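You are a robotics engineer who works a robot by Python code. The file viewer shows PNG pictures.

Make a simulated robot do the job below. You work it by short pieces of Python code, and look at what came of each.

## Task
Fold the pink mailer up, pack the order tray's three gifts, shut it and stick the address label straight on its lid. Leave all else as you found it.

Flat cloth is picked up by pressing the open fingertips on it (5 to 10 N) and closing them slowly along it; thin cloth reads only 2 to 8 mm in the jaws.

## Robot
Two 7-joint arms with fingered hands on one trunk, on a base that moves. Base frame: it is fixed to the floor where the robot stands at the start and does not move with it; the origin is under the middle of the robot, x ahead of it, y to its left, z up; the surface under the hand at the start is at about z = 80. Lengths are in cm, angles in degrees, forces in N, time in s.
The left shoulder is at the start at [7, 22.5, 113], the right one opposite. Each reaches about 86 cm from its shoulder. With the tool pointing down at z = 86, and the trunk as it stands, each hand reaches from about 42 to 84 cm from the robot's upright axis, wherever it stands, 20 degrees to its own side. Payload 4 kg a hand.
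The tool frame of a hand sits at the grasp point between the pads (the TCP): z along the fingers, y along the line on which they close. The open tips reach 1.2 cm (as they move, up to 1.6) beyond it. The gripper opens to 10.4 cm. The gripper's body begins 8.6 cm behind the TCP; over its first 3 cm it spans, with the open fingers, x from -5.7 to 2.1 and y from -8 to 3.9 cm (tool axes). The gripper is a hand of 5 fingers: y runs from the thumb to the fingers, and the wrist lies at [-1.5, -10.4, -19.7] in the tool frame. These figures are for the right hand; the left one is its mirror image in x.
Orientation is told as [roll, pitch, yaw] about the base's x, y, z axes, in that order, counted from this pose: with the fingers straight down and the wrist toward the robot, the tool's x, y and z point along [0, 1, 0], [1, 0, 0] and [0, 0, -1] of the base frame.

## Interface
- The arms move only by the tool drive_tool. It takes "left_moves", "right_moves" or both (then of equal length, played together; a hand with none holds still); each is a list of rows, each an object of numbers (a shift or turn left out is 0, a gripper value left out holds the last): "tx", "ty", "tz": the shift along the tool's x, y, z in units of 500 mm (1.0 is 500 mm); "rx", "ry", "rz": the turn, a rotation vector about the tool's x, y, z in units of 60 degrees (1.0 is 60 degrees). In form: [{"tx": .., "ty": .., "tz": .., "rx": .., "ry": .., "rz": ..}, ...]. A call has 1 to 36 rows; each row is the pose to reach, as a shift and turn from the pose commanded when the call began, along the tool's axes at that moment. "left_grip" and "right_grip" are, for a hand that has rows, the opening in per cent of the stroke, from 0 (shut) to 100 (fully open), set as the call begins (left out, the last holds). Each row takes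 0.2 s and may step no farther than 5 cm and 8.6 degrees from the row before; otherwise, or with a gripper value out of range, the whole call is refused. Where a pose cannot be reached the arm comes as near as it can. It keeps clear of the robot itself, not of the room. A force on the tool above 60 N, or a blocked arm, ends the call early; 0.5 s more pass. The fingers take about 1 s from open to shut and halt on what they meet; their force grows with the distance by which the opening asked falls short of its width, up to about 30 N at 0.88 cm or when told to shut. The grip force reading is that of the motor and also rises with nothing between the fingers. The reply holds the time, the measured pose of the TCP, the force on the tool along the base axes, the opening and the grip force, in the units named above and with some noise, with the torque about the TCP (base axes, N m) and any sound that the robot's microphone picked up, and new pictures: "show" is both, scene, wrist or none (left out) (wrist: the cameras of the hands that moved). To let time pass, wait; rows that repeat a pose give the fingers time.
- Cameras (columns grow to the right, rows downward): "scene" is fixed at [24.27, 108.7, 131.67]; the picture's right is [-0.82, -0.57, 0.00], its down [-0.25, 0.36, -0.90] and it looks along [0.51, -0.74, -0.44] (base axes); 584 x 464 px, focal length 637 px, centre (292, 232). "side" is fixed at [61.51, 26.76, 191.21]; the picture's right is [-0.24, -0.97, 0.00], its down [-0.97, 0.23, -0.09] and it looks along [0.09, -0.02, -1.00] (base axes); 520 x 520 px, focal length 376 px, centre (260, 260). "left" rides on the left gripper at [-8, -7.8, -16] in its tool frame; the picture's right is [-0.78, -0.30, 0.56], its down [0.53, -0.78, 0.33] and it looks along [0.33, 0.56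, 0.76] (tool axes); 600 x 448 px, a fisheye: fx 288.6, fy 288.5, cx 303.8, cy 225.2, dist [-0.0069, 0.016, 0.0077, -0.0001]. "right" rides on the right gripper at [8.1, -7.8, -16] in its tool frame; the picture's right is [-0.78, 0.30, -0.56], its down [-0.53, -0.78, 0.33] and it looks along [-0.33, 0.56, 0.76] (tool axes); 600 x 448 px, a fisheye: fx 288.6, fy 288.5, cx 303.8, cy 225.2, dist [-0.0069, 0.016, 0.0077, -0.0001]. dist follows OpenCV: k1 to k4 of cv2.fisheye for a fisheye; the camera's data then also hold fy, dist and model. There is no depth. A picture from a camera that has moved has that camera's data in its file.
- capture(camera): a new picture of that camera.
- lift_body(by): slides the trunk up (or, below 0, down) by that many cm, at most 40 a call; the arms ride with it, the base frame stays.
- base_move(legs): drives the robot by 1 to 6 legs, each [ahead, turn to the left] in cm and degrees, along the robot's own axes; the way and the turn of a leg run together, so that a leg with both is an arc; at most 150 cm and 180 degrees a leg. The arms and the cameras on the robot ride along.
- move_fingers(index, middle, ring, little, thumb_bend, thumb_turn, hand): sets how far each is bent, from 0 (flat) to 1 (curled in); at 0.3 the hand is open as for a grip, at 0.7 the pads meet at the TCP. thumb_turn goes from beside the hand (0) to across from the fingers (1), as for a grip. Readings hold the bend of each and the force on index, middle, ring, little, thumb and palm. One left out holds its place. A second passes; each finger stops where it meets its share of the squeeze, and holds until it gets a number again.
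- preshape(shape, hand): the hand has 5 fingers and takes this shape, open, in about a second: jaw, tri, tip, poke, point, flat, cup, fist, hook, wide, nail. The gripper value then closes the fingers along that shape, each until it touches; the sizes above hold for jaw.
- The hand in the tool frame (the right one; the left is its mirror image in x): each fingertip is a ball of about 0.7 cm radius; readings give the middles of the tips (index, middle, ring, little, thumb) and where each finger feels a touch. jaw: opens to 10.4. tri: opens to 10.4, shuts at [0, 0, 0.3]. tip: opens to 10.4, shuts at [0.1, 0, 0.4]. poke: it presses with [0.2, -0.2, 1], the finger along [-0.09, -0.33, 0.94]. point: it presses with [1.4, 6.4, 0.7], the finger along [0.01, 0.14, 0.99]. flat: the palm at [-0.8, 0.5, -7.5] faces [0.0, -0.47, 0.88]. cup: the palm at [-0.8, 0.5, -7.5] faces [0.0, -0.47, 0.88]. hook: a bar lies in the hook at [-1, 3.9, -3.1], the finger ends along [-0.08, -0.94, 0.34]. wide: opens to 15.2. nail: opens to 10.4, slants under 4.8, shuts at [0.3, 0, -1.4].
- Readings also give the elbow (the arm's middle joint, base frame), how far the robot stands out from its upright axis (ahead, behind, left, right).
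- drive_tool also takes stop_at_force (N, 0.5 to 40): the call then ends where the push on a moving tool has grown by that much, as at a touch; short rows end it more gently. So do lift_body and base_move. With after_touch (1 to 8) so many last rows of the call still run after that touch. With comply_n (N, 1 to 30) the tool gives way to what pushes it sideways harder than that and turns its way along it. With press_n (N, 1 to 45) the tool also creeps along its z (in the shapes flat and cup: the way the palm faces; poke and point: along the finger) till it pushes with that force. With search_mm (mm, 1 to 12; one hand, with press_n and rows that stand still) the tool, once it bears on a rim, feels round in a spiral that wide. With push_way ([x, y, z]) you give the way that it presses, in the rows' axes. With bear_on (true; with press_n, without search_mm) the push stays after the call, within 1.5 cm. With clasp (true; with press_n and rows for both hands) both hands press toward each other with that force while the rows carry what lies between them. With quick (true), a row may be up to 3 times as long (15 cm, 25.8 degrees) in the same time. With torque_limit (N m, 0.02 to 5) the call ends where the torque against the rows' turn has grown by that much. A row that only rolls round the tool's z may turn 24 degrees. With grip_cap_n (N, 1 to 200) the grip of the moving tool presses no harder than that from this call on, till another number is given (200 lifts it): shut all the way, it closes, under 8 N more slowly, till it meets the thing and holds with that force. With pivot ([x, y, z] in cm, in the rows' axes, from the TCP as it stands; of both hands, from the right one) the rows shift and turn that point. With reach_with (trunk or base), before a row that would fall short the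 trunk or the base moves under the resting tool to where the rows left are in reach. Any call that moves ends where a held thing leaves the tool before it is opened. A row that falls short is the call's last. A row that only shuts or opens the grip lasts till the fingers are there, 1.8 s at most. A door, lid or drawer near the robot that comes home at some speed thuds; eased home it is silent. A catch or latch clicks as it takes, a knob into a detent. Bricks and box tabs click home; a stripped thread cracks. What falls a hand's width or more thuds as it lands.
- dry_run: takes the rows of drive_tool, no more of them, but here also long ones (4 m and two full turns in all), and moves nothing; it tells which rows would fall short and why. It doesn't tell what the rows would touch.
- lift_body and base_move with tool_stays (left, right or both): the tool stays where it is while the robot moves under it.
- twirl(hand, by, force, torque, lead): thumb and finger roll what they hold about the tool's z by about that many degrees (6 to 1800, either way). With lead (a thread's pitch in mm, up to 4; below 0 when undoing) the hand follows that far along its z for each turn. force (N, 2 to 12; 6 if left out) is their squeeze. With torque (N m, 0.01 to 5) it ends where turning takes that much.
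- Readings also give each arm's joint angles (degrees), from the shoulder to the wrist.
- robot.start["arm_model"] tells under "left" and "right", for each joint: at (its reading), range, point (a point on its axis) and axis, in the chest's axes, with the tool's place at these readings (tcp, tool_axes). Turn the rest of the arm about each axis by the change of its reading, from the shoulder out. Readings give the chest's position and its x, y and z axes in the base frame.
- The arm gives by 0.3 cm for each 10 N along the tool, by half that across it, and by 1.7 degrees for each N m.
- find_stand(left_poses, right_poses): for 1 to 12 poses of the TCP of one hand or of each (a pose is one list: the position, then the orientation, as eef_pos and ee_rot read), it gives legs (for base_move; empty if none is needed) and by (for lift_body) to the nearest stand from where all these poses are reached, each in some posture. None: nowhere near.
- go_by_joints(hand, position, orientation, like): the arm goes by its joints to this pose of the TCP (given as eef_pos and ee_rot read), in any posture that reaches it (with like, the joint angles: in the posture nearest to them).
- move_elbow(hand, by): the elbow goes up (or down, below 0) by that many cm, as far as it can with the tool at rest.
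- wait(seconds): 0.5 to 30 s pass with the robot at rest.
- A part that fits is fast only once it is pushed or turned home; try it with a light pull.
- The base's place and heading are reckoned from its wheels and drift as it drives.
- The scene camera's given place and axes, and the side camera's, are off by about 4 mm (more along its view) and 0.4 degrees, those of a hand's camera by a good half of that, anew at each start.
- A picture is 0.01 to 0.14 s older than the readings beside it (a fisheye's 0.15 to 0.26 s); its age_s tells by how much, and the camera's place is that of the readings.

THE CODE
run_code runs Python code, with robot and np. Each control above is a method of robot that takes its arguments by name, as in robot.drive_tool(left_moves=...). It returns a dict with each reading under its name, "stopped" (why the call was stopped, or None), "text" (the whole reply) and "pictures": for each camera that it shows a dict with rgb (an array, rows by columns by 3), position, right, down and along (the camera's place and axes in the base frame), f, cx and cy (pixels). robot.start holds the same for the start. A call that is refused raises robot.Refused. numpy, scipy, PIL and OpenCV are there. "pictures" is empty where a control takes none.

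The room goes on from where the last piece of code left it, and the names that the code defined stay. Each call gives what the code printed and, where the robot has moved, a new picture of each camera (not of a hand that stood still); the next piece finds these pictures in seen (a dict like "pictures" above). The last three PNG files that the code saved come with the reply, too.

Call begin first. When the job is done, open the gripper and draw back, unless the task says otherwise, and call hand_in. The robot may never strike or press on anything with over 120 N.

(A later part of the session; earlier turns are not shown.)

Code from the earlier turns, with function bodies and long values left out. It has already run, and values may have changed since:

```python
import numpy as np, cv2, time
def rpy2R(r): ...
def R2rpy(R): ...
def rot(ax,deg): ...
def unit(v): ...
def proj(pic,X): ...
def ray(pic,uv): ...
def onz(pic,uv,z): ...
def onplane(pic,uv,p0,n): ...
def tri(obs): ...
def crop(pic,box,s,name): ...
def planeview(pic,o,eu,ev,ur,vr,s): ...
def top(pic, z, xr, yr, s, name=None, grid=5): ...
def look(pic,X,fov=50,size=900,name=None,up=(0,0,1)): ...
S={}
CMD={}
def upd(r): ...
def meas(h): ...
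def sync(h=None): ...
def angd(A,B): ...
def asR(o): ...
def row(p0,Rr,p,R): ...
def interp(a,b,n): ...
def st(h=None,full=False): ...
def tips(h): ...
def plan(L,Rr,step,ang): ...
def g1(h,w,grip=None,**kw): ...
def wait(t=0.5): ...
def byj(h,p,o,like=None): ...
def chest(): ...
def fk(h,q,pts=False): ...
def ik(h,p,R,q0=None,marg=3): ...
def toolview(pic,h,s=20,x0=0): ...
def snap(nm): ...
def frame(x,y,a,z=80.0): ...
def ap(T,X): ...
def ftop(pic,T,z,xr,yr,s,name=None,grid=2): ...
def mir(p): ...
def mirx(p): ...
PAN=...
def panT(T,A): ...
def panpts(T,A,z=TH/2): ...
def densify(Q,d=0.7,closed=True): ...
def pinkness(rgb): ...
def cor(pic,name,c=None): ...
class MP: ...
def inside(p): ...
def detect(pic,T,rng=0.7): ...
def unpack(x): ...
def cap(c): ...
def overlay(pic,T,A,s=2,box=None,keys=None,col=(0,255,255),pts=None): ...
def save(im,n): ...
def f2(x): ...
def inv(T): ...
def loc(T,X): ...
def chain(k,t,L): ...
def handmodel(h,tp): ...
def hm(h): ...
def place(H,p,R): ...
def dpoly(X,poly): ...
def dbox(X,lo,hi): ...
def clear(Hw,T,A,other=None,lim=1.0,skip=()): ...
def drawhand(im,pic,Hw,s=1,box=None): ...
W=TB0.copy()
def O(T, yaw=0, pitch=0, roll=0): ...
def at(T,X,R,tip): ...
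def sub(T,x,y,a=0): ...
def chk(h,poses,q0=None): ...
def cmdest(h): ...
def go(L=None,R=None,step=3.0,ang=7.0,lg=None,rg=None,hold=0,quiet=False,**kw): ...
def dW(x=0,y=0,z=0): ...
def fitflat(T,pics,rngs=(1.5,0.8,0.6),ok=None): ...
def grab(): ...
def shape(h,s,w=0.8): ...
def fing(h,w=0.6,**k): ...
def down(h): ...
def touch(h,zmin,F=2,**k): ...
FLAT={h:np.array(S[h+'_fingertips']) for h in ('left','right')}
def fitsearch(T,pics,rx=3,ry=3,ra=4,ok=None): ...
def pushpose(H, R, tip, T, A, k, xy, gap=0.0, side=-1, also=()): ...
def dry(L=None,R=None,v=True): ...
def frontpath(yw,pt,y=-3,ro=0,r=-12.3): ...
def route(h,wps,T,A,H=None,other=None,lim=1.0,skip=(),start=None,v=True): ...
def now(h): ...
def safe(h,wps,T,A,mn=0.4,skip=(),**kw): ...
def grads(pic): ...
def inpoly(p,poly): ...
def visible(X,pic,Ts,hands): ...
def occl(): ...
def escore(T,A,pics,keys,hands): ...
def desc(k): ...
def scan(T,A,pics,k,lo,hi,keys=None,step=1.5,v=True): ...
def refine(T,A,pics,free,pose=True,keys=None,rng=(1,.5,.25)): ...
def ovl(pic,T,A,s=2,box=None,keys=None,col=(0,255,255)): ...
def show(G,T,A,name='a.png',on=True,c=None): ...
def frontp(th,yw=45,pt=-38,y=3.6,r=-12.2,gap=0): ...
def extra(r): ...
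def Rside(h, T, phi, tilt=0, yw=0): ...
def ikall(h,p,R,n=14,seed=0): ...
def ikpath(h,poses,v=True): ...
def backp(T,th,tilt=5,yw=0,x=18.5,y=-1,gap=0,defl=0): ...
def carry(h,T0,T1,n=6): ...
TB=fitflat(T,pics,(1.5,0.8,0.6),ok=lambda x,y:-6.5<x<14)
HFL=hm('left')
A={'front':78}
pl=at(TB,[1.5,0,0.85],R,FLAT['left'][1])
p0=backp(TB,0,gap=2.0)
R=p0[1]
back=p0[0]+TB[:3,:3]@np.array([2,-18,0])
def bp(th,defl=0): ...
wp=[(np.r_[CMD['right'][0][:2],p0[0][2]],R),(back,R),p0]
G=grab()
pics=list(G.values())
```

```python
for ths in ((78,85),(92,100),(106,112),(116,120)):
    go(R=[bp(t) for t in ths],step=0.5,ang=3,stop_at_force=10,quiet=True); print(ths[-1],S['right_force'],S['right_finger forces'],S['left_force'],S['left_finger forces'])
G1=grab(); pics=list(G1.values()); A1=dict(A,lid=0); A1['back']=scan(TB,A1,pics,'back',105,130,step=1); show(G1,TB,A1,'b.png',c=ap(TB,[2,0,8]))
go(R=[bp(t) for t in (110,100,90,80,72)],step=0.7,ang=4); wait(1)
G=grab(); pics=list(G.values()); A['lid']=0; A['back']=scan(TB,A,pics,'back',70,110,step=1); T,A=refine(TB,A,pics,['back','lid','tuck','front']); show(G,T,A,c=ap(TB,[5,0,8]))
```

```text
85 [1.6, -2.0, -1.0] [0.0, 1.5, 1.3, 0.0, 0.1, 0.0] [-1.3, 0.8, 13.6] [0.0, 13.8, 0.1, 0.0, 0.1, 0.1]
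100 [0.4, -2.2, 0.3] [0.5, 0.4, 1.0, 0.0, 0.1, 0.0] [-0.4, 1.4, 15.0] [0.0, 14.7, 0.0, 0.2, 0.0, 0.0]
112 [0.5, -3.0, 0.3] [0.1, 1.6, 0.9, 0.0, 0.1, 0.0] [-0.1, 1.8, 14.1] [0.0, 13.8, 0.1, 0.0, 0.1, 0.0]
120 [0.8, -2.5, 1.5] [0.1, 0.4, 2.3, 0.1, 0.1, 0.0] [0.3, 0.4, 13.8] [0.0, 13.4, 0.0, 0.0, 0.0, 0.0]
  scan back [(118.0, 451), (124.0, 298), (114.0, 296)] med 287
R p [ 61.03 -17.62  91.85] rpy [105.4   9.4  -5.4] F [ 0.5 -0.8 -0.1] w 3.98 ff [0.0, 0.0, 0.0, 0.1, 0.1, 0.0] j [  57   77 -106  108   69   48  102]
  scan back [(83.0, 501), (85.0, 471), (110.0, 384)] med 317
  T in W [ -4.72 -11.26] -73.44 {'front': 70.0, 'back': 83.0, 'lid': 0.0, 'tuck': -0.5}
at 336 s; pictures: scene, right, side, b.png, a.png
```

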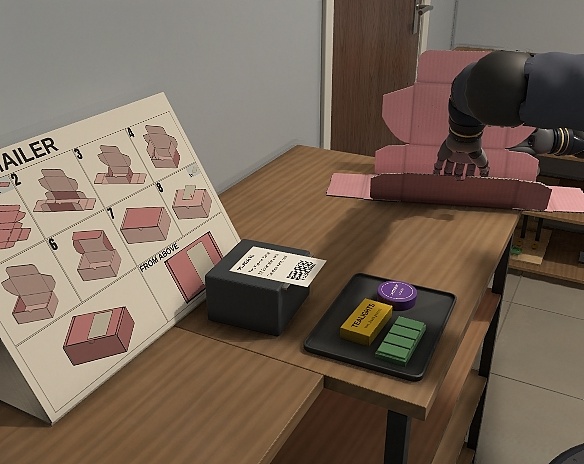

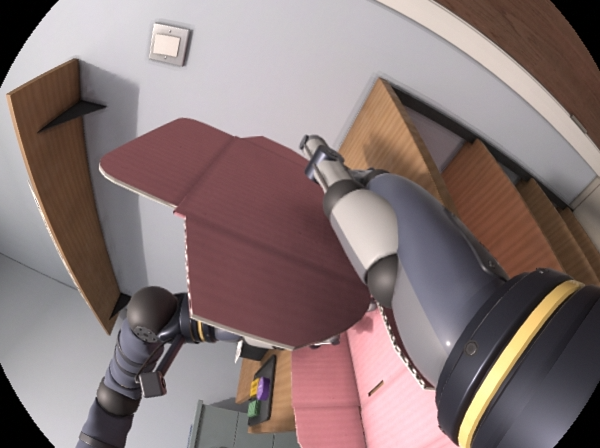

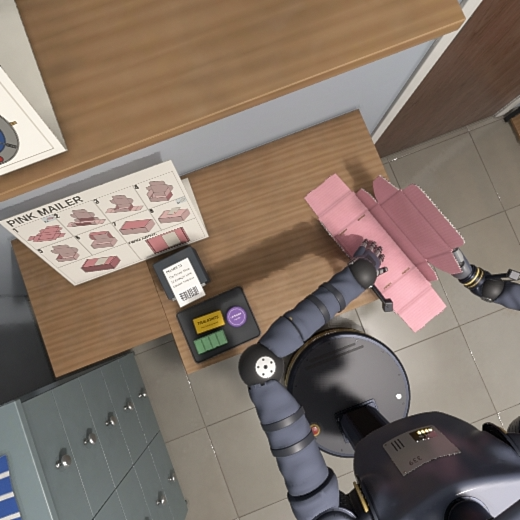

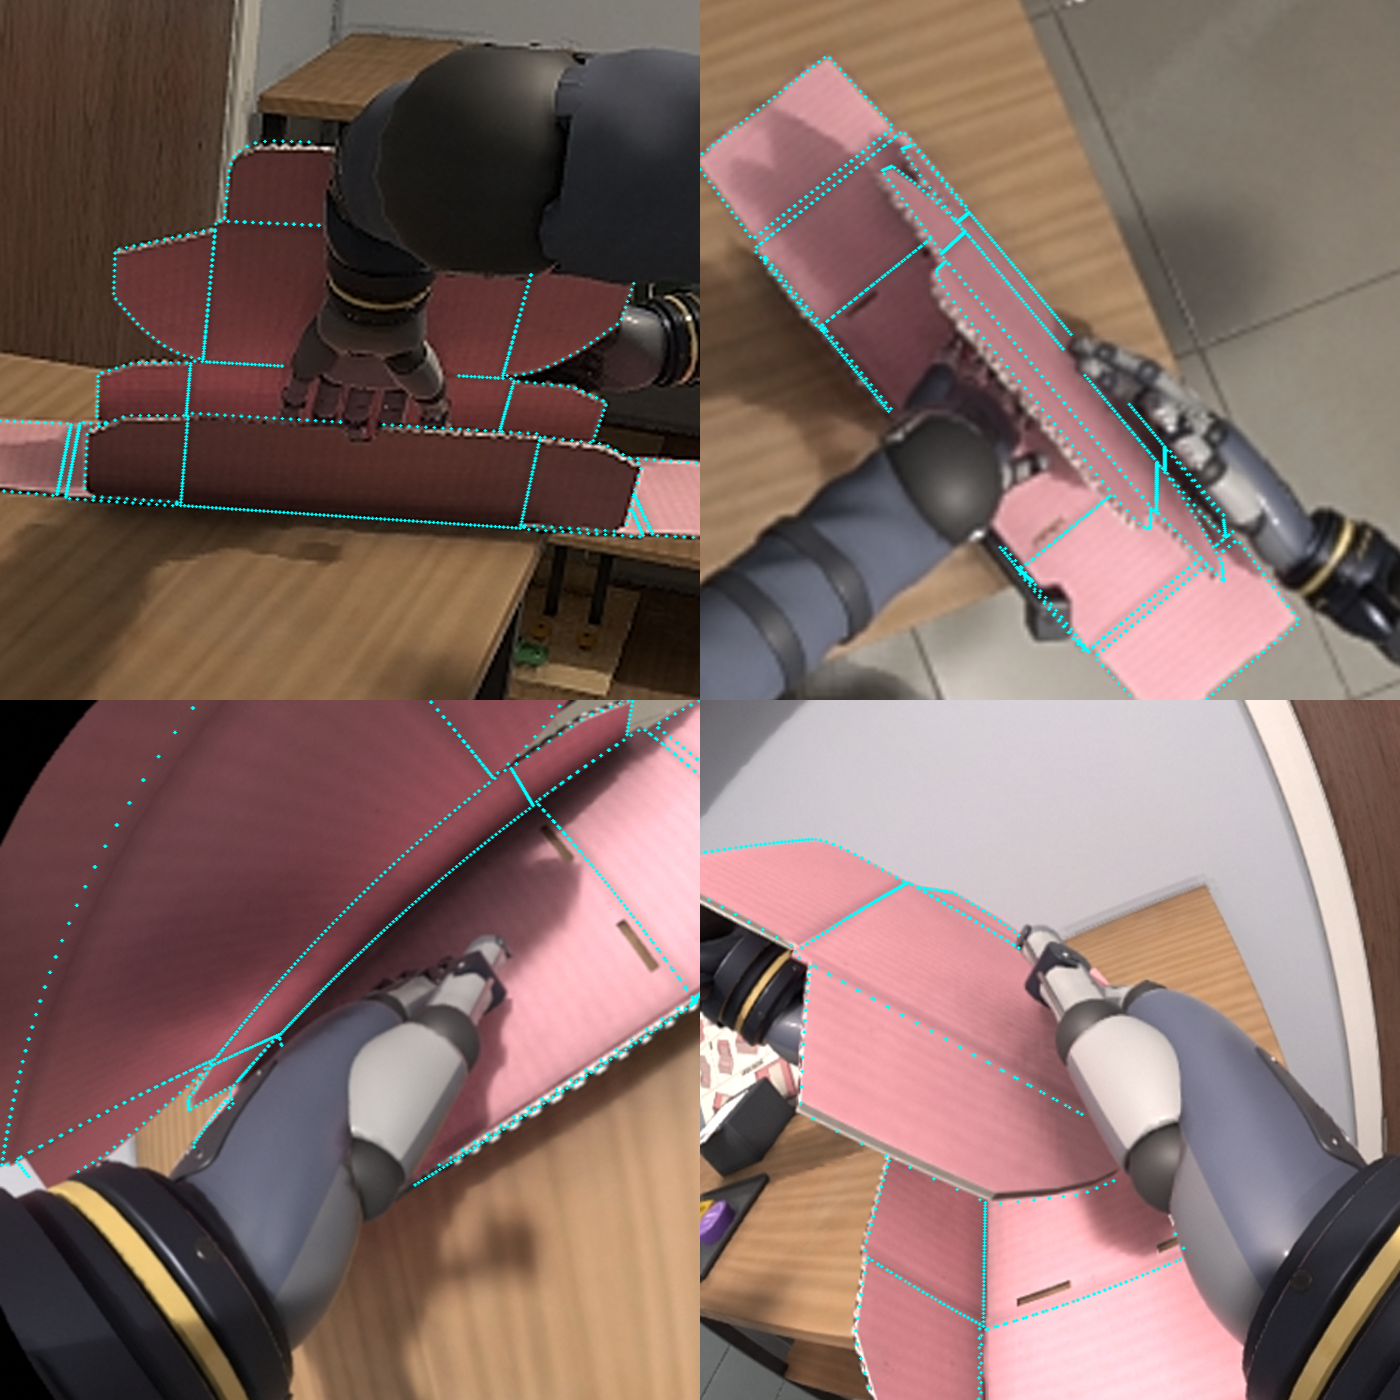

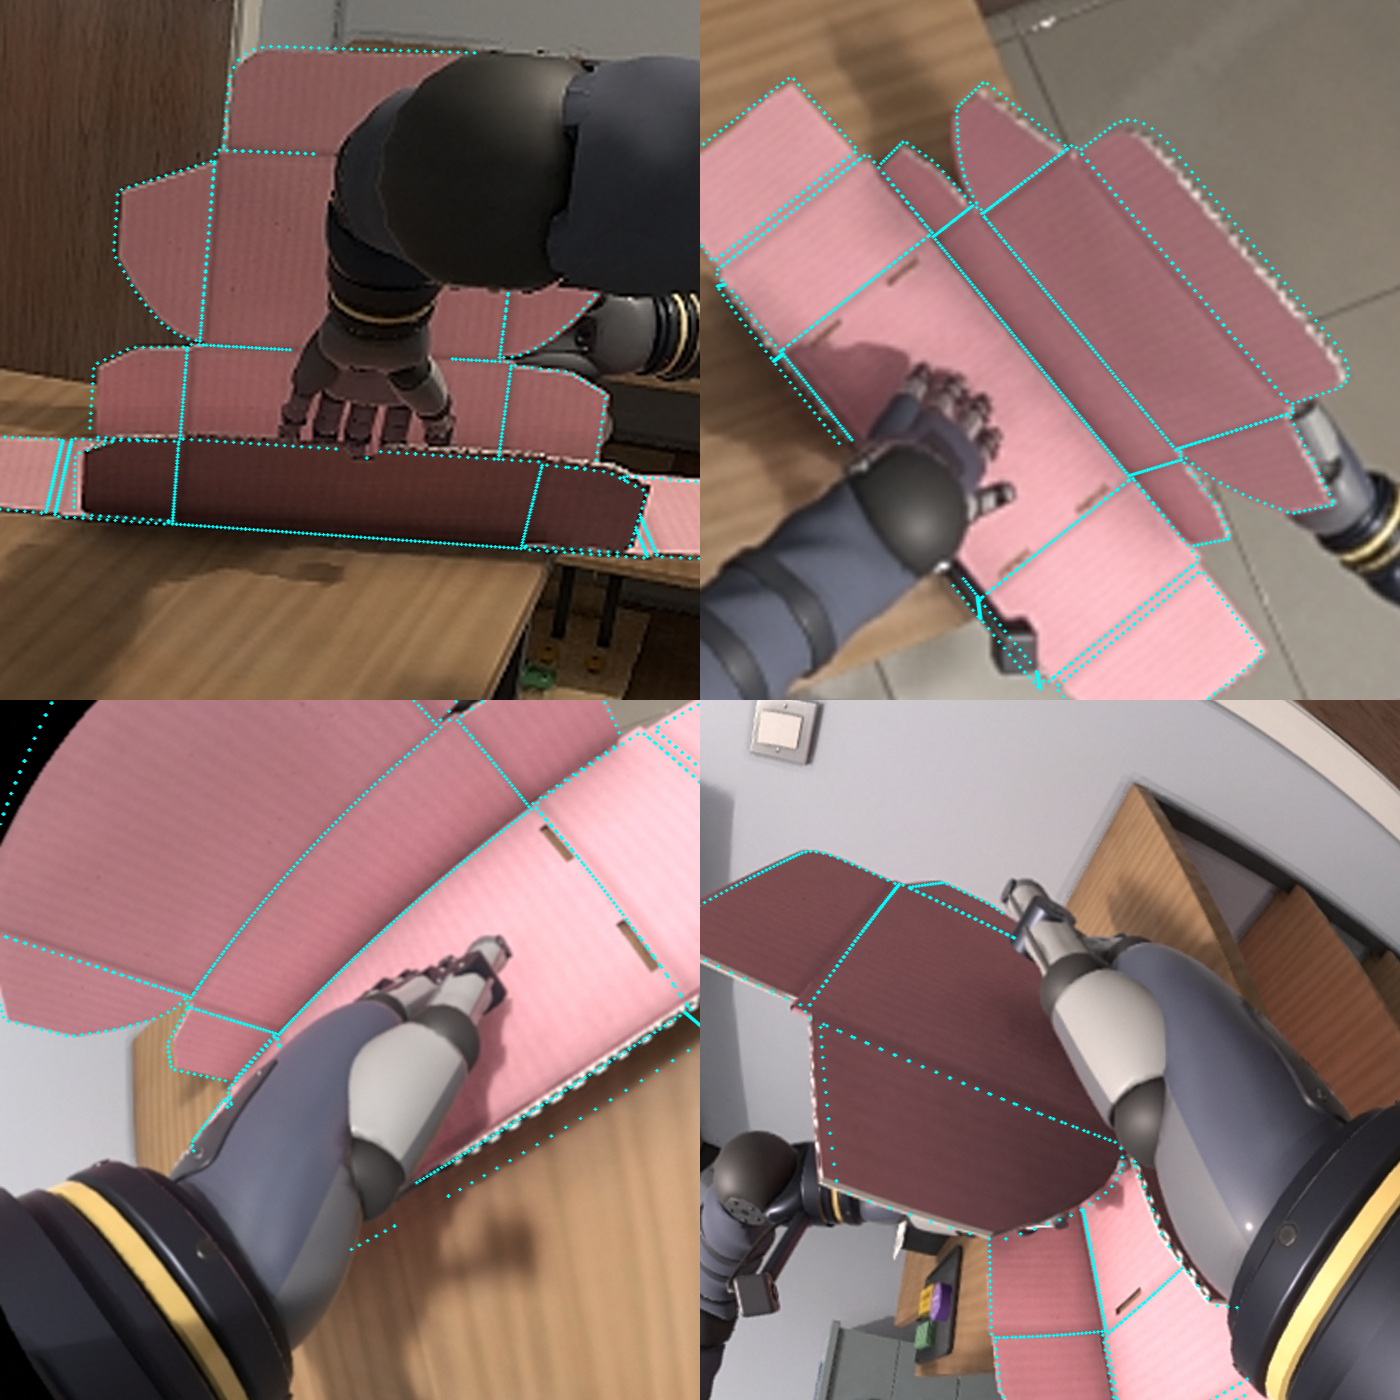

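```python
A=dict(front=77,back=84)
def mind(Hw,T,A,keys):
    Ts=panT(T,A); return min((dpoly(loc(Ts[k],Hw[0][:,:3]),PAN[k][3])-Hw[0][:,3]).min() for k in keys)
best=[]
for x in (-1,0,1,2):
  for pt in (6,9,12,15,18):
    for ro in (-15,0,10,20):
      for yw in (-30,-15,0,15):
        R=O(TB,yw,pt,ro); p=at(TB,[x,0,0.85],R,FLAT['left'][1]); Hw=place(HFL,*p); dz=mind(Hw,TB,{},['base']); Hw=place(HFL,p[0]-[0,0,dz+0.3],R)
        a=mind(Hw,TB,dict(front=77),['front','efl','efr']); b=mind(Hw,TB,dict(back=129),['back','lid','tuck','dl','dr'])
        best.append((round(min(a,b),2),round(a,2),round(b,2),x,pt,ro,yw,round(dz,2)))
best.sort(reverse=True); print(*best[:10],sep='\n')
```

```text
(np.float64(1.11), np.float64(1.13), np.float64(1.11), 2, 9, 0, 15, np.float64(-0.0))
(np.float64(0.94), np.float64(1.29), np.float64(0.94), 1, 12, 0, 15, np.float64(-0.0))
(np.float64(0.74), np.float64(0.74), np.float64(2.08), 1, 9, 0, 15, np.float64(-0.0))
(np.float64(0.67), np.float64(0.67), np.float64(0.95), 2, 6, -15, -30, np.float64(-0.0))
(np.float64(0.65), np.float64(1.08), np.float64(0.65), 0, 15, 0, 15, np.float64(-0.0))
(np.float64(0.65), np.float64(0.65), np.float64(1.63), 2, 6, -15, -15, np.float64(-0.0))
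(np.float64(0.62), np.float64(0.62), np.float64(1.29), 1, 9, -15, -15, np.float64(-0.0))
(np.float64(0.58), np.float64(0.58), np.float64(1.81), 0, 12, 0, 15, np.float64(-0.0))
(np.float64(0.58), np.float64(0.58), np.float64(1.25), 0, 15, -15, 0, np.float64(-0.0))
(np.float64(0.56), np.float64(0.56), np.float64(1.3), 1, 12, 0, 0, np.float64(-0.0))
at 336 s; pictures: none, as the robot has not moved
```

```python
R=O(TB,15,11); pl=at(TB,[1.4,0,0.85],R,FLAT['left'][1])
CMD['left']=cmdest('left'); go(L=[(CMD['left'][0]+dW(0,0,2.2),None),(pl[0]+dW(0,0,0.9),R)],step=1,ang=4,quiet=True)
touch('left',0.15); go(L=(None,None),hold=6,press_n=9,bear_on=True,push_way=down('left')); print(loc(TB,tips('left'))[1])
print(clear(now('left'),TB,dict(front=77,back=129),lim=2.0,skip=('base','table')))
go(R=[bp(t) for t in (80,90,100,110,118,124,129)],step=0.5,ang=3,stop_at_force=10); print(S['left_force'],S['left_finger forces'])
G1=grab(); pics=list(G1.values()); A1=dict(A,lid=0); A1['back']=scan(TB,A1,pics,'back',115,135,step=1)
go(R=[bp(t) for t in (120,110,100,90,80,72)],step=0.7,ang=4); wait(1)
G=grab(); pics=list(G.values()); TB=fitflat(TB,pics,(0.8,0.6),ok=lambda x,y:abs(x)<6.9 and abs(y)>17); A['back']=scan(TB,A,pics,'back',75,105,step=0.5); show(G,TB,A,c=ap(TB,[5,0,8]))
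```

```text
!! off left 0.48 3.2
   >> stopped in row 3 (left hand): the force on the tool changed by as much as was asked
L p [58.28 -1.91 81.52] rpy [  0.4  14.2 -50.2] F [0.7 0.5 1.1] w 0.0 ff [0.0, 0.3, 0.0, 0.0, 0.1, 0.1] j [  89    9 -108   92   76  -52   32]
L p [58.42 -1.89 80.88] rpy [  0.6  12.5 -50.2] F [-1.5  1.2  8.5] w 0.0 ff [0.0, 8.5, 0.0, 0.0, 0.0, 0.1] j [  88    9 -108   93   73  -51   34]
[1.34 0.14 0.6 ]
[(0.6, 'tuck', 'wrist'), (1.33, 'front', 'palm'), (1.39, 'front', 'th1'), (1.46, 'front', 'li1'), (1.91, 'tuck', 'cam')]
R p [57.55 -9.81 86.15] rpy [ 71.1 -11.7  -5.4] F [ 2.6 -1.6  2.5] w 3.96 ff [0.0, 0.1, 3.4, 0.2, 0.0, 0.1] j [  52   74 -100  121   96   32   33]
[0.2, 1.0, 9.4] [0.1, 9.2, 0.0, 0.0, 0.1, 0.0]
  scan back [(128.0, 461), (133.0, 409), (130.0, 394)] med 257
R p [ 61.11 -17.51  91.84] rpy [105.5   9.5  -5.6] F [-0.5  0.   0.3] w 3.96 ff [0.0, 0.1, 0.0, 0.0, 0.1, 0.0] j [  55   77 -104  108   69   48  102]
fit in W [ -4.91 -11.25] -72.83 [16, 49, 21, 0] 0.46
  scan back [(91.0, 507), (93.0, 451), (86.0, 348)] med 305
at 352 s; pictures: scene, left, side, a.png
```

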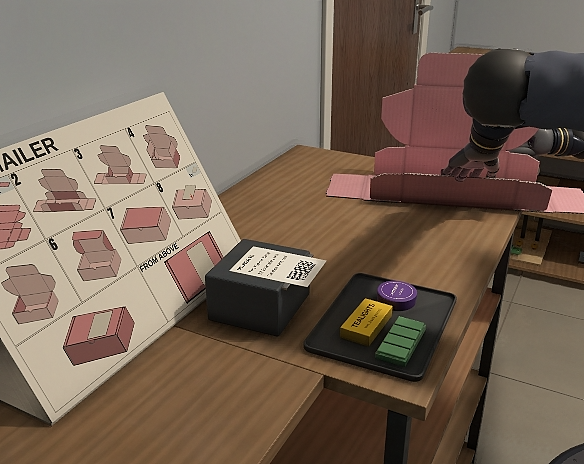

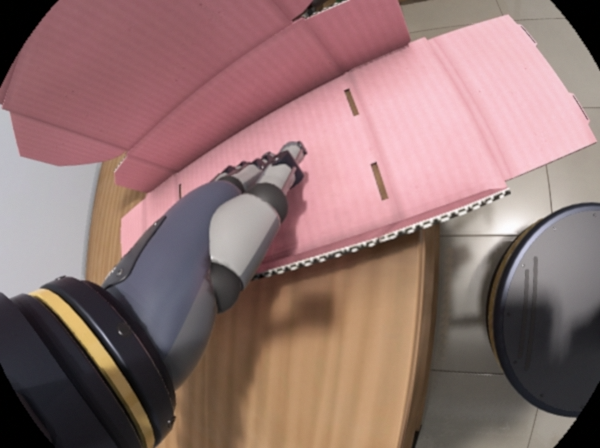

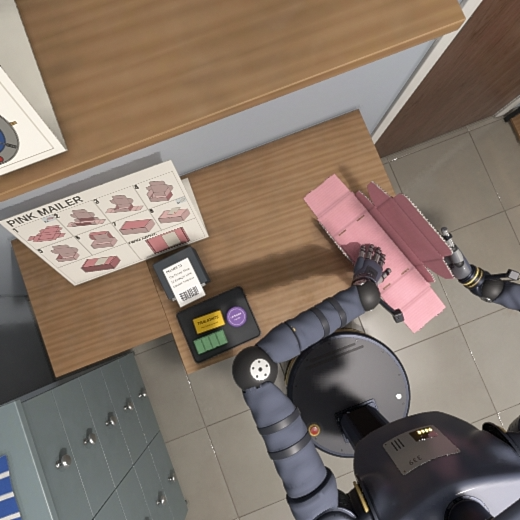

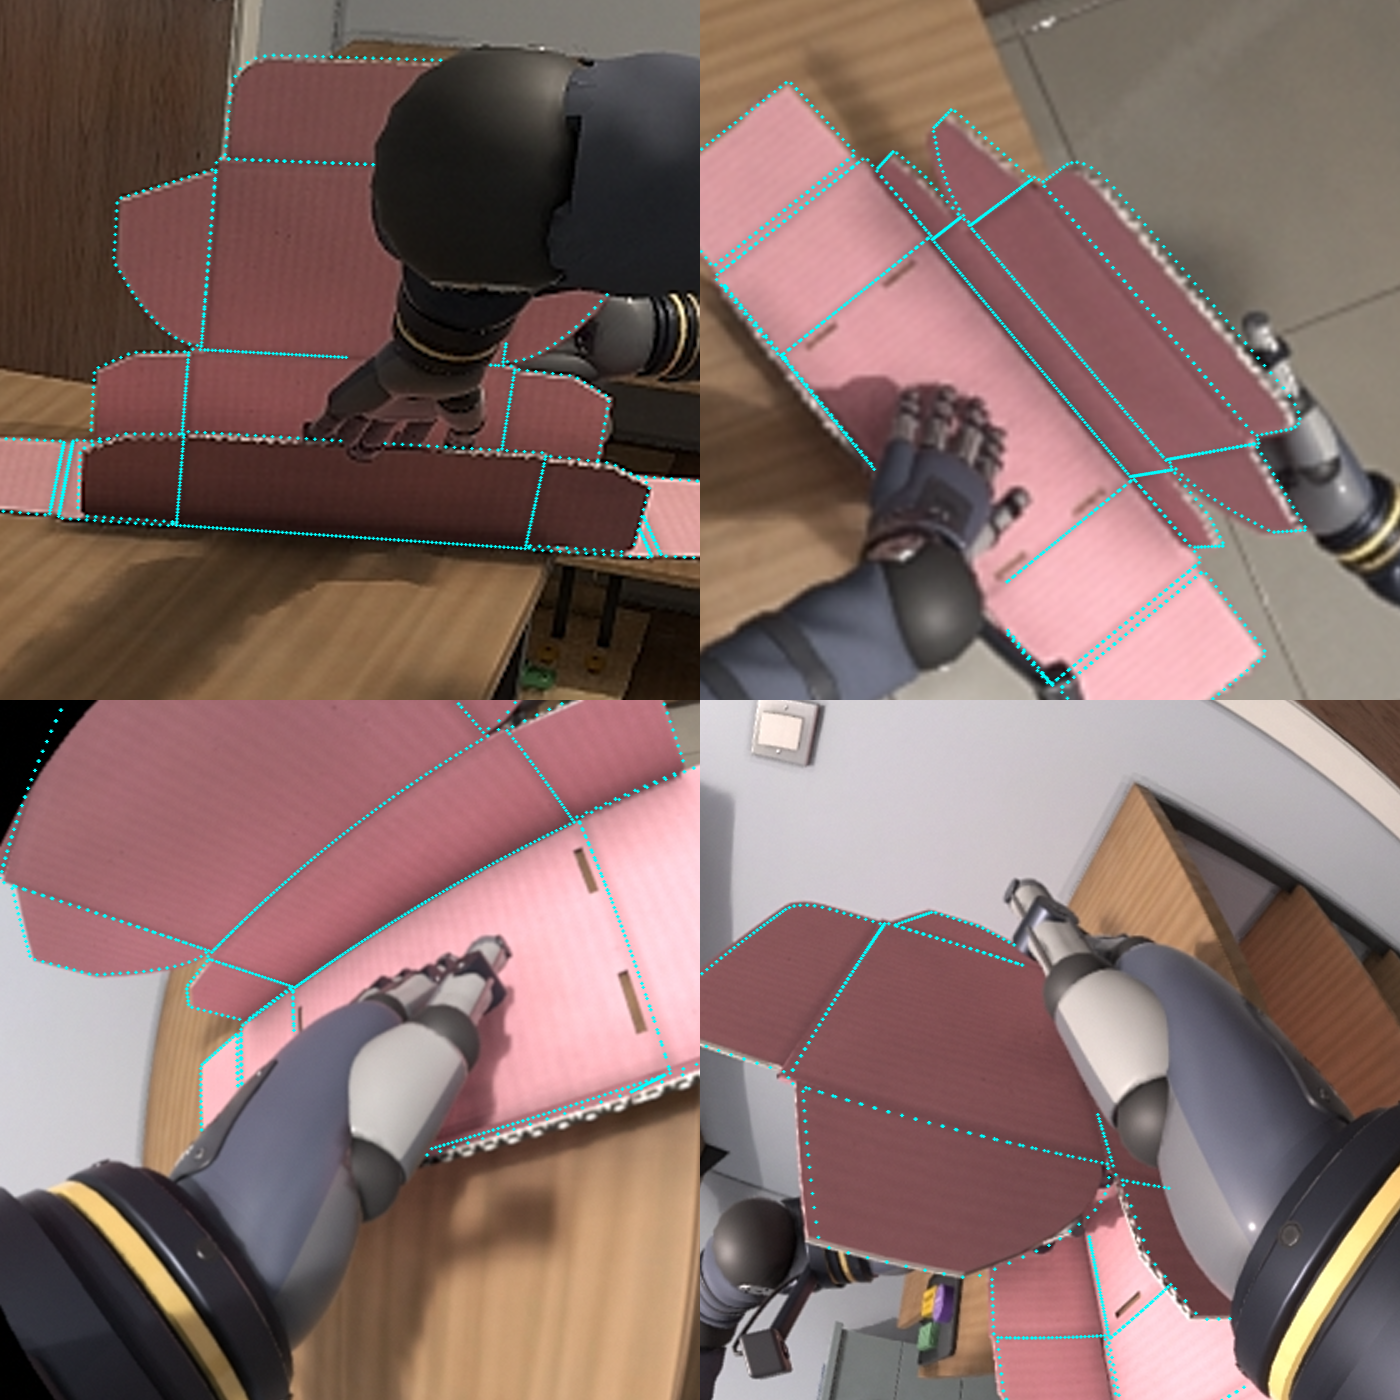

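```python
A=dict(front=77,back=91)
R=CMD['right'][1]
safe('right',[(CMD['right'][0]+TB[:3,:3]@np.array([3,-4,0]),R),(ap(W,[-24,-42,16]),Rside('right',TB,100,5)),(ap(W,[-22,-40,14]),O(W,25,-20)),(ap(W,[-18,-38,14]),O(W,20,0))],TB,A,mn=1.0)
CMD['left']=cmdest('left'); go(L=(CMD['left'][0]+dW(0,0,1.5),None),quiet=True)
safe('left',[(CMD['left'][0]+TB[:3,:3]@np.array([-4,0,10]),None),(ap(TB,[-22,2,14]),O(TB,15,-15))],TB,A,mn=0.8)
shape('right','jaw',0); go(R=(None,None),rg=70,hold=4,quiet=True); shape('left','hook',1.0)
HK={'left':hm('left')}; HKt={'left':np.array(S['left_fingertips'])}; print(S['left_fingertips'],S['right_fingertips'])
G=grab(); pics=list(G.values()); TB=fitflat(TB,pics,(0.8,0.6),ok=lambda x,y:abs(x)<6.9 and abs(y)>17); A['front']=scan(TB,A,pics,'front',65,84,step=0.5); show(G,TB,A,c=ap(TB,[0,0,8]))
```

```text
route r {}
R p [ 56.36 -36.68  94.09] rpy [-0.1  0.3 27.8] F [-0.2 -0.9  0.5] w 3.96 ff [0.1, 0.0, 0.0, 0.1, 0.0, 0.0] j [  2 130 -35 121 -23  14 130]
   !! off left 0.51 1.7
  route l {'base': (0.8, 'mi3', 0), 'table': (0.95, 'mi3', 0)}
L p [58.22 12.38 94.24] rpy [  0.4 -15.1 -50.2] F [ 0.3 -0.4  0.1] w 0.0 ff [0.1, 0.0, 0.0, 0.0, 0.0, 0.0] j [ 92  52 -99 122  69 -33  23]
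[[-0.78, 3.28, -1.73], [1.05, 3.71, -1.02], [2.81, 3.1, -1.69], [4.72, 2.22, -3.02], [-4.9, 4.78, -4.25]] [[0.55, 4.27, 0.43], [-1.09, 4.34, 0.45], [-2.68, 4.44, -0.02], [-4.36, 4.54, -1.41], [-0.02, -4.42, 0.32]]
fit in W [ -5.07 -11.18] -72.69 [17, 51, 21, 8] 0.7
  scan front [(77.5, 336), (72.0, 310), (66.0, 234)] med 301
at 366 s; pictures: scene, right, left, side, a.png
```

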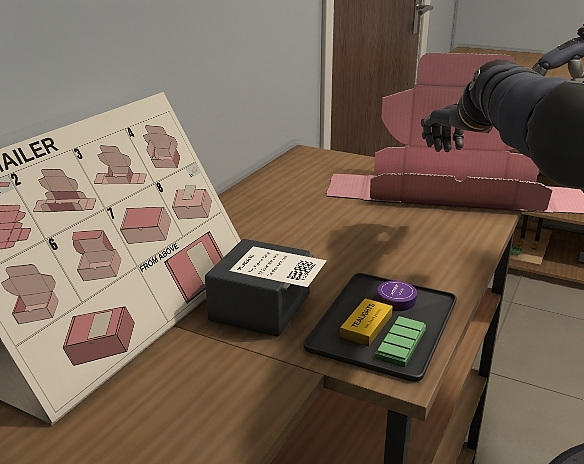

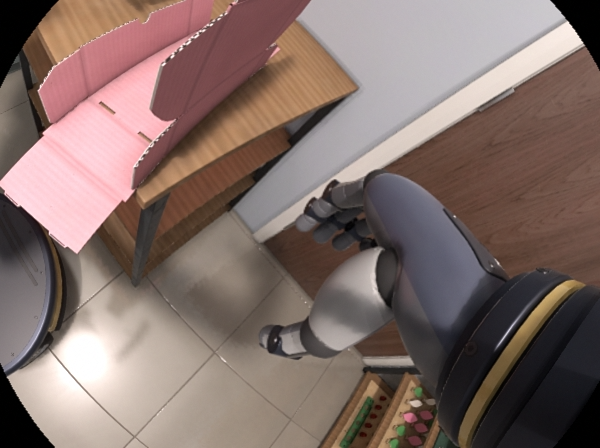

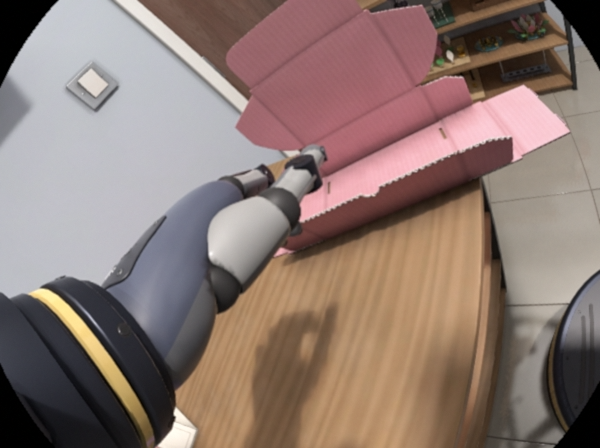

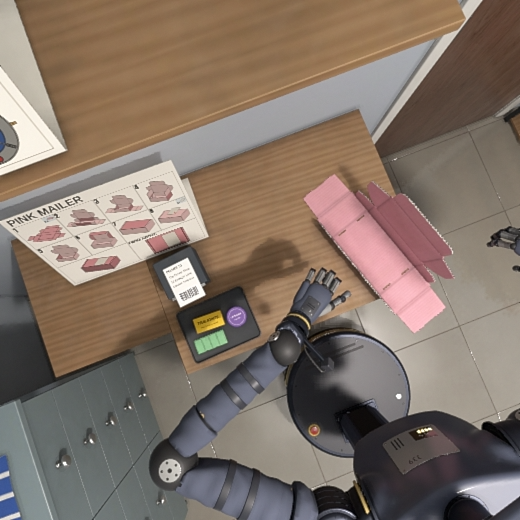

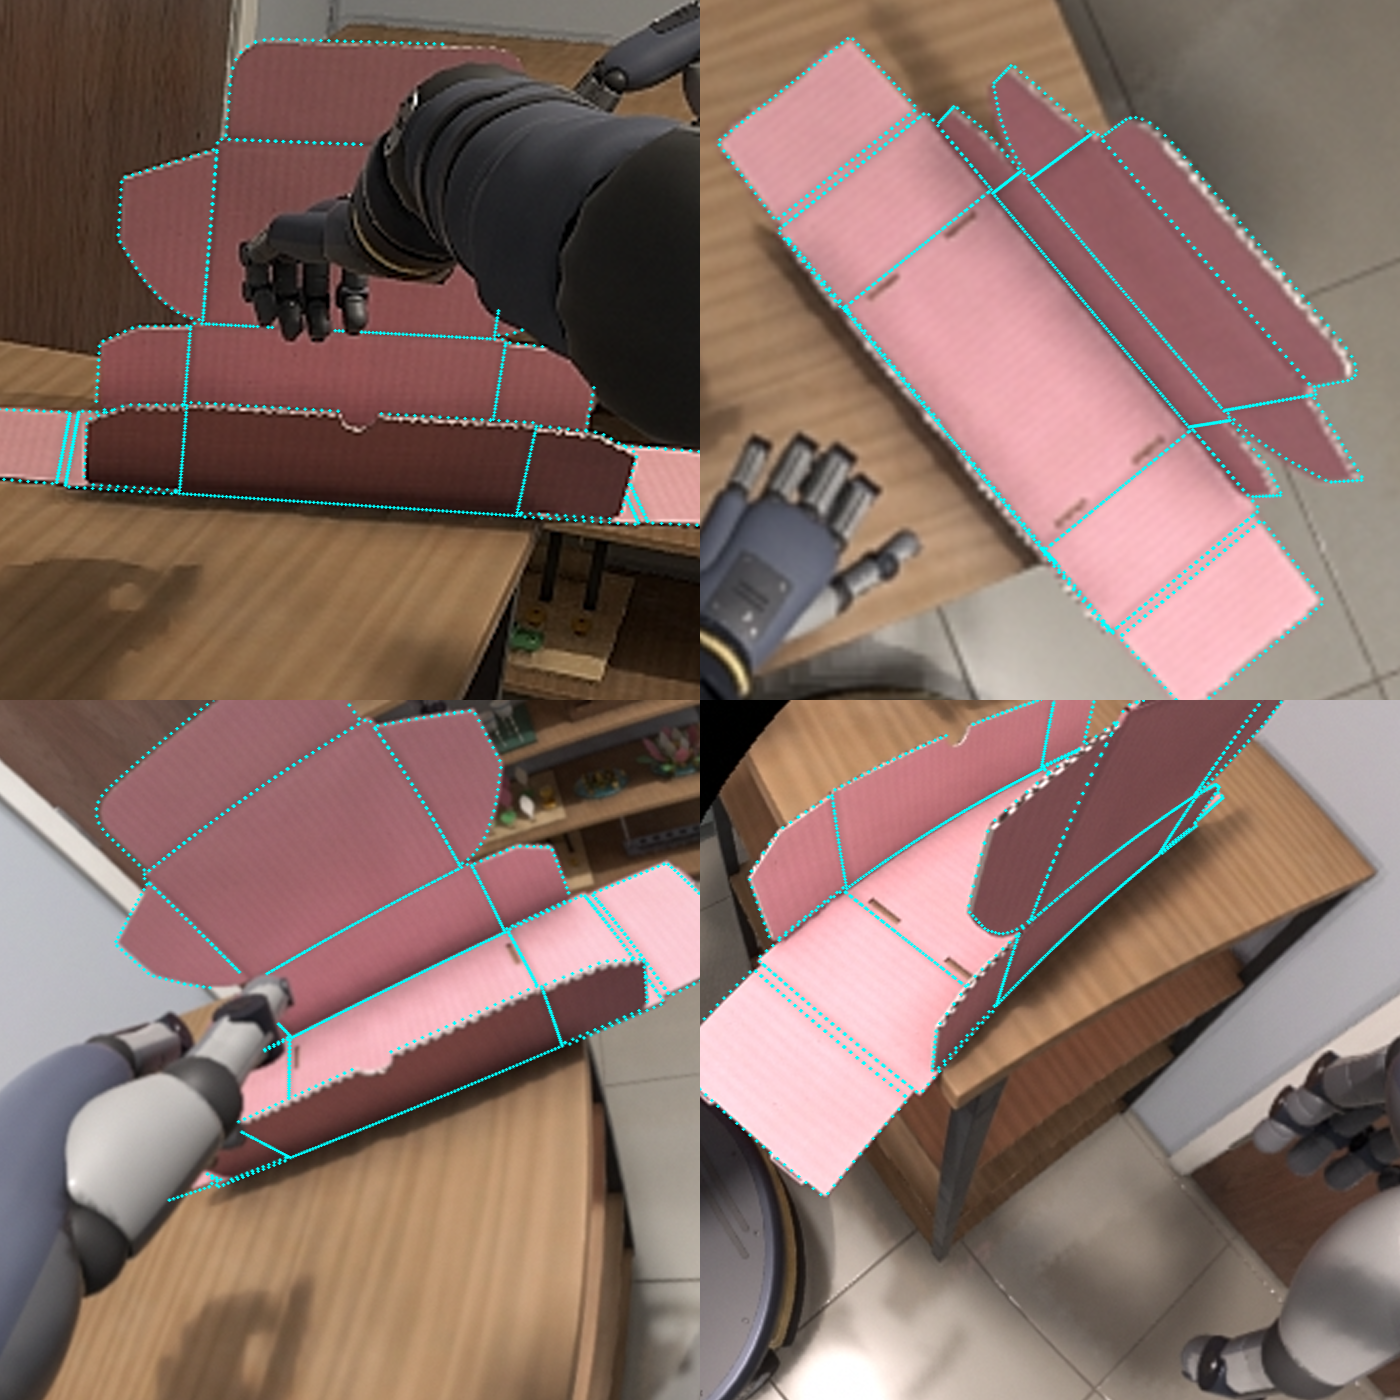

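```python
HR=hm('right'); best=[]
for x in (-0.5,0,0.5,1,1.5):
  for yw in (75,90,100,110):
    for ro in (-10,0,8):
      R=O(TB,yw,-0.8,ro); p=at(TB,[x,-2.5,1.3],R,[0,0,0]); Hw=place(HR,*p)
      best.append((round(min(mind(Hw,TB,dict(front=128),['front','efl','efr']),mind(Hw,TB,A,['back','lid','tuck','dl','dr','ebr'])),2),x,yw,ro))
best.sort(reverse=True); print(best[:6])
def sph(H,l,end=-1): return H[0][H[1]==l][end][:3]
kn=sph(HK['left'],'mi1'); print(kn)
_,x,yw,ro=[b for b in best if b[3]==0][0]; RRh=O(TB,yw,-0.8,0); ph=at(TB,[x,-2.5,1.3],RRh,[0,0,0]); Hh=place(HR,*ph)
def frontk(th,y=3.0,r=-12.0):
    return pushpose(HK['left'],O(TB,5,-28),kn,TB,dict(front=th),'front',(r,y),also=('efr','efl'))
wp=[frontk(t) for t in (62,80,95,110,120,128)]
for t,p in zip((62,80,95,110,120,128),wp): print(t,loc(TB,p[0]+p[1]@kn),clear(place(HK['left'],*p),TB,dict(A,front=t),Hh,lim=0.8))
dry(L=wp); ikpath('right',[ph])
rw=[(ap(W,[-26,-30,16]),O(W,20,0)),(ap(TB,[-1,-20,14]),RRh),(ph[0]+dW(0,0,11),RRh),(ph[0]+dW(0,0,1),RRh)]
route('right',rw,TB,A,other=now('left'),lim=2); dry(R=rw)
```

```text
[(np.float64(0.82), 1, 90, -10), (np.float64(0.77), 1.5, 100, -10), (np.float64(0.7), 0, 90, 0), (np.float64(0.43), 0.5, 90, -10), (np.float64(0.32), 1.5, 90, -10), (np.float64(0.27), 1, 100, -10)]
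[ 1.07  6.29 -4.59]
62 [-10.     3.     4.32] [(-0.74, 'table', 'mi3'), (-0.44, 'table', 'ri3'), (-0.32, 'table', 'ix3'), (-0.0, 'front', 'mi1'), (0.32, 'table', 'li3'), (0.41, 'front', 'ix1')]
80 [-8.57  3.    5.13] [(0.0, 'front', 'mi2'), (0.06, 'table', 'mi3'), (0.37, 'table', 'ri3'), (0.48, 'front', 'ix2'), (0.49, 'table', 'ix3')]
95 [-7.87  3.    5.5 ] [(0.0, 'front', 'mi2'), (0.43, 'table', 'mi3'), (0.6, 'front', 'ix2'), (0.74, 'table', 'ri3')]
110 [-7.    3.    5.83] [(0.0, 'front', 'mi2'), (0.68, 'front', 'ix2'), (0.76, 'table', 'mi3')]
120 [-6.31  3.    5.97] [(0.0, 'front', 'mi2'), (0.71, 'front', 'ix2'), (0.77, 'base', 'mi3')]
128 [-5.79  3.    6.09] [(-0.0, 'front', 'mi3'), (0.7, 'front', 'ix3')]
  dry: every row is in reach
   r True 26 [ 40  49 -54 118  36 -70  42] [ 40  49 -54 118  36 -70  42] elb [-36. -41.  17.] [-36. -41.  17.]
   r True 22 [ 14   8  -8 118  15 -93  -3] [ 14   8  -8 118  15 -93  -3] elb [-42. -22.   2.] [-42. -22.   2.]
   r True 22 [  53   53  -70  118 -142   64 -130] [  53   53  -70  118 -142   64 -130] elb [-34. -43.  21.] [-34. -43.  21.]
  route r {'dr': (0.07, 'li3', 1), 'lid': (0.53, 'palm', 3), 'tuck': (0.51, 'palm', 2), 'back': (1.22, 'li2', 3), 'base': (1.05, 'th3', 3), 'table': (1.2, 'th3', 3)}
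  dry: right hand would fall short: row 2, 3 (row 2: joint 4 at its end (1 is at the shoulder); short by 13.8 cm and 3.0 degrees; another posture of the arm reaches the last pose; with reach_with the robot looks for a place from which the rows are in reach)
at 366 s; pictures: scene, side
```

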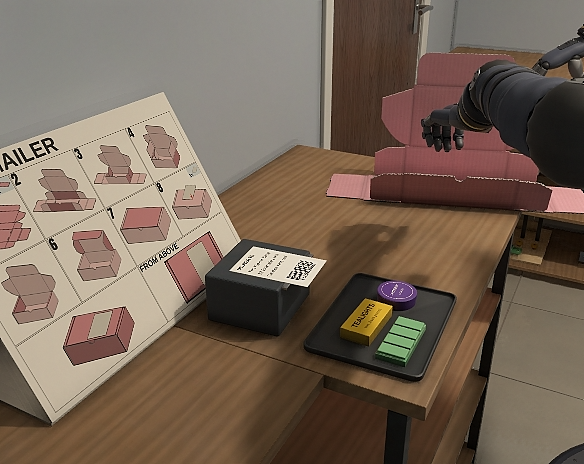

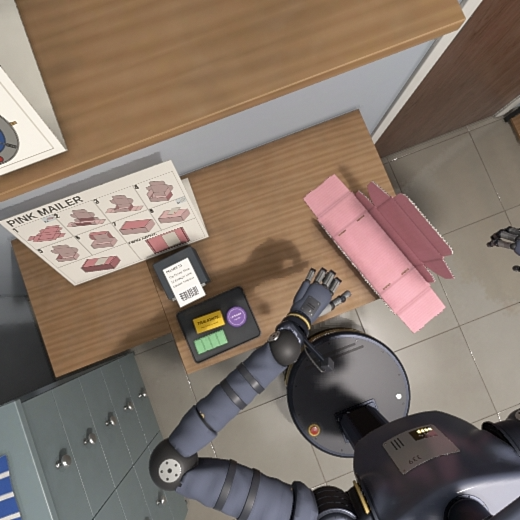

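```python
r=upd(robot.lift_body(by=14,tool_stays='both')); extra(r); sync(); st(); print(S['chest position'])
def curl(h):
    shape(h,'flat',1.0); fing(h,index=0.13,middle=0.15,ring=0.15,little=0.1); return hm(h),np.array(S[h+'_fingertips'])
HCL,ctl=curl('left')
def Rfp(T,f,n):
    # fingers of the flat hand along f, palm toward n (frame T)
    f=unit(f); n=unit(np.array(n,float)-f*(f@np.array(n,float))); a=np.radians(37)
    ft=np.array([0,np.cos(a),np.sin(a)]); nt=np.array([0,-np.sin(a),np.cos(a)])
    return T[:3,:3]@np.stack([f,n,np.cross(f,n)],1)@np.stack([ft,nt,np.cross(ft,nt)],0)
def frontc(th,y=3.5,r=-12.0):
    ph_=np.radians(np.clip(th,95,120)); n=[np.sin(ph_),0,np.cos(ph_)]
    return pushpose(HCL,Rfp(TB,[0.35,1,-0.33],n),ctl[1],TB,dict(front=th),'front',(r,y),also=('efr','efl'))
ths=(62,80,95,110,120,128); wp=[frontc(t) for t in ths]
RRh=O(TB,90,-0.8,-3); ph=at(TB,[0.1,-2.5,1.3],RRh,[0,0,0]); Hh=place(HR,*ph)
for t,p in zip(ths,wp): print(t,loc(TB,p[0]+p[1]@ctl[1]),clear(place(HCL,*p),TB,dict(A,front=t),Hh,lim=0.8))
dry(L=wp)
rw=[(ap(TB,[12,-27,8]),RRh),(ap(TB,[-1,-26,8]),RRh),(ap(TB,[-1,-10,5]),RRh),(ph[0]+TB[:3,:3]@[-0.8,0,3],RRh),(ph[0]+dW(0,0,1),RRh)]
route('right',rw,TB,A,other=now('left'),lim=2); dry(R=rw)
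```

```text
L p [58.23 12.27 93.99] rpy [  0.3 -14.8 -50.1] F [-1.  -0.1  0. ] w 4.01 ff [0.0, 0.1, 0.0, 0.0, 0.0, 0.1] j [  73   48 -102  113   45  -23   30]
R p [ 56.5  -36.69  93.98] rpy [-0.1  0.3 27.8] F [-0.6 -0.5 -0.2] w 7.16 ff [0.0, 0.0, 0.0, 0.0, 0.0, 0.0] j [-22 114 -27 115 -25  -2 120]
[10.94, 0.64, 127.59]
62 [-10.31   3.5    4.16] [(0.0, 'front', 'ix3'), (0.38, 'table', 'li3'), (0.5, 'front', 'mi3')]
80 [-8.38  3.5   5.16] [(0.0, 'front', 'mi3'), (0.18, 'front', 'ix3')]
95 [-7.01  3.5   5.42] [(0.0, 'front', 'mi3'), (0.43, 'front', 'ri3'), (0.69, 'front', 'ix3')]
110 [-5.62  3.5   5.32] [(0.0, 'front', 'mi3'), (0.46, 'front', 'ri3'), (0.71, 'front', 'ix3'), (0.8, 'other:cam', 'cam')]
120 [-4.72  3.5   5.05] [(-0.0, 'front', 'mi3'), (0.06, 'other:cam', 'cam'), (0.47, 'front', 'ri3'), (0.72, 'front', 'ix3')]
128 [-4.05  3.5   4.73] [(-0.19, 'other:cam', 'cam'), (-0.0, 'front', 'mi3'), (0.21, 'front', 'ri3')]
  dry: every row is in reach
  route r {'lid': (1.05, 'palm', 4), 'back': (1.39, 'li2', 4), 'base': (1.05, 'ix3', 4), 'table': (1.2, 'ix3', 4)}
  dry: right hand would fall short: row 2 (row 2: joint 4 at its end (1 is at the shoulder); short by 1.2 cm and 0.0 degrees; another posture of the arm reaches the last pose; with reach_with the robot looks for a place from which the rows are in reach)
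at 372 s; pictures: scene, side
```

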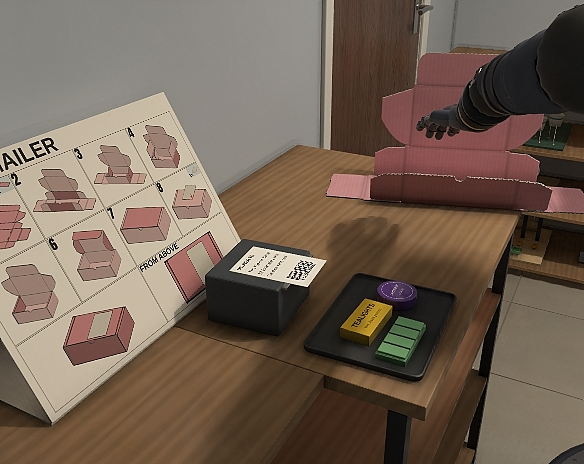

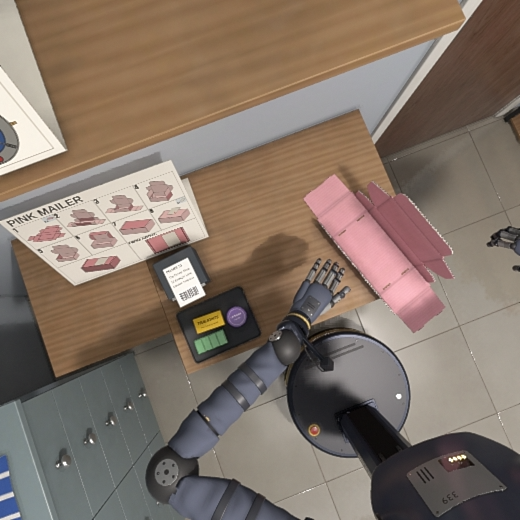

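```python
def frontc(th,y=4.0,r=-12.0):
    ph_=np.radians(np.clip(th,92,103)); n=[np.sin(ph_),0,np.cos(ph_)]
    return pushpose(HCL,Rfp(TB,[0.62,1,-0.36],n),ctl[1],TB,dict(front=th),'front',(r,y),also=('efr','efl'))
wp=[frontc(t) for t in ths]
for t,p in zip(ths,wp): print(t,loc(TB,p[0]+p[1]@ctl[1]),clear(place(HCL,*p),TB,dict(A,front=t),Hh,lim=0.8))
dry(L=wp)
safe('left',[(wp[0][0]+TB[:3,:3]@[-9,2,7],wp[0][1])],TB,A,mn=1)
rw=[(ap(TB,[14,-25,6]),RRh),(ap(TB,[-1,-25,4.5]),RRh),(ap(TB,[-1,-10,4.5]),RRh),(ph[0]+TB[:3,:3]@[-0.8,0,3],RRh),(ph[0]+dW(0,0,1),RRh)]
safe('right',rw,TB,A,mn=0.9,step=2)
touch('right',0.15); go(R=(None,None),hold=5,press_n=11,bear_on=True); print(loc(TB,tips('right')))
print(clear(now('right'),TB,dict(A,front=128),lim=1.5,skip=('base','table')))
```

```text
62 [-10.15   4.     4.24] [(0.0, 'front', 'ix3'), (0.32, 'front', 'mi3'), (0.32, 'table', 'li3')]
80 [-8.38  4.    5.16] [(-0.0, 'front', 'mi3'), (0.33, 'front', 'ix3')]
95 [-7.01  4.    5.42] [(0.0, 'front', 'mi3'), (0.52, 'front', 'ri3'), (0.74, 'front', 'ix3')]
110 [-5.62  4.    5.32] [(-0.0, 'front', 'mi3'), (0.31, 'front', 'ri3')]
120 [-4.74  4.    5.06] [(0.0, 'front', 'ri3'), (0.02, 'front', 'mi3')]
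128 [-4.27  4.    4.9 ] [(-0.0, 'front', 'ri3'), (0.28, 'front', 'mi3'), (2.63, 'other:cam', 'cam')]
  dry: every row is in reach
  route l {}
L p [56.7   7.23 94.99] rpy [-86.   18.7  32.3] F [-1.  -0.3 -0.3] w 3.97 ff [0.1, 0.1, 0.0, 0.0, 0.1, 0.0] j [-13  12 -24 115  14 -23  94]
  route r {}
R p [63.33 -9.25 82.49] rpy [-2.7 -0.8 25.1] F [-0.4 -0.8 -0.2] w 7.16 ff [0.0, 0.1, 0.0, 0.0, 0.0, 0.1] j [ 17  35 -41 105  18 -61  28]
   >> stopped in row 6 (right hand): the force on the tool changed by as much as was asked
R p [63.19 -9.22 81.43] rpy [-2.7 -0.7 25. ] F [0.2 0.8 0.8] w 7.15 ff [0.0, 0.1, 0.0, 0.0, 0.4, 0.0] j [ 17  34 -42 103  18 -59  28]
R p [63.22 -9.18 81.41] rpy [-2.6 -0.7 25. ] F [-0.7  0.3 10.4] w 7.28 ff [1.6, 0.1, 0.0, 0.0, 8.8, 0.0] j [ 17  34 -42 103  18 -59  28]
[[-0.68  1.75  1.01]
 [ 0.96  1.82  1.06]
 [ 2.53  1.91  1.61]
 [ 4.14  1.99  3.07]
 [-0.17 -7.04  1.08]]
[(0.42, 'front', 'ix1'), (0.77, 'front', 'th1'), (1.25, 'lid', 'palm'), (1.49, 'lid', 'li1')]
at 386 s; pictures: scene, right, left, side
```

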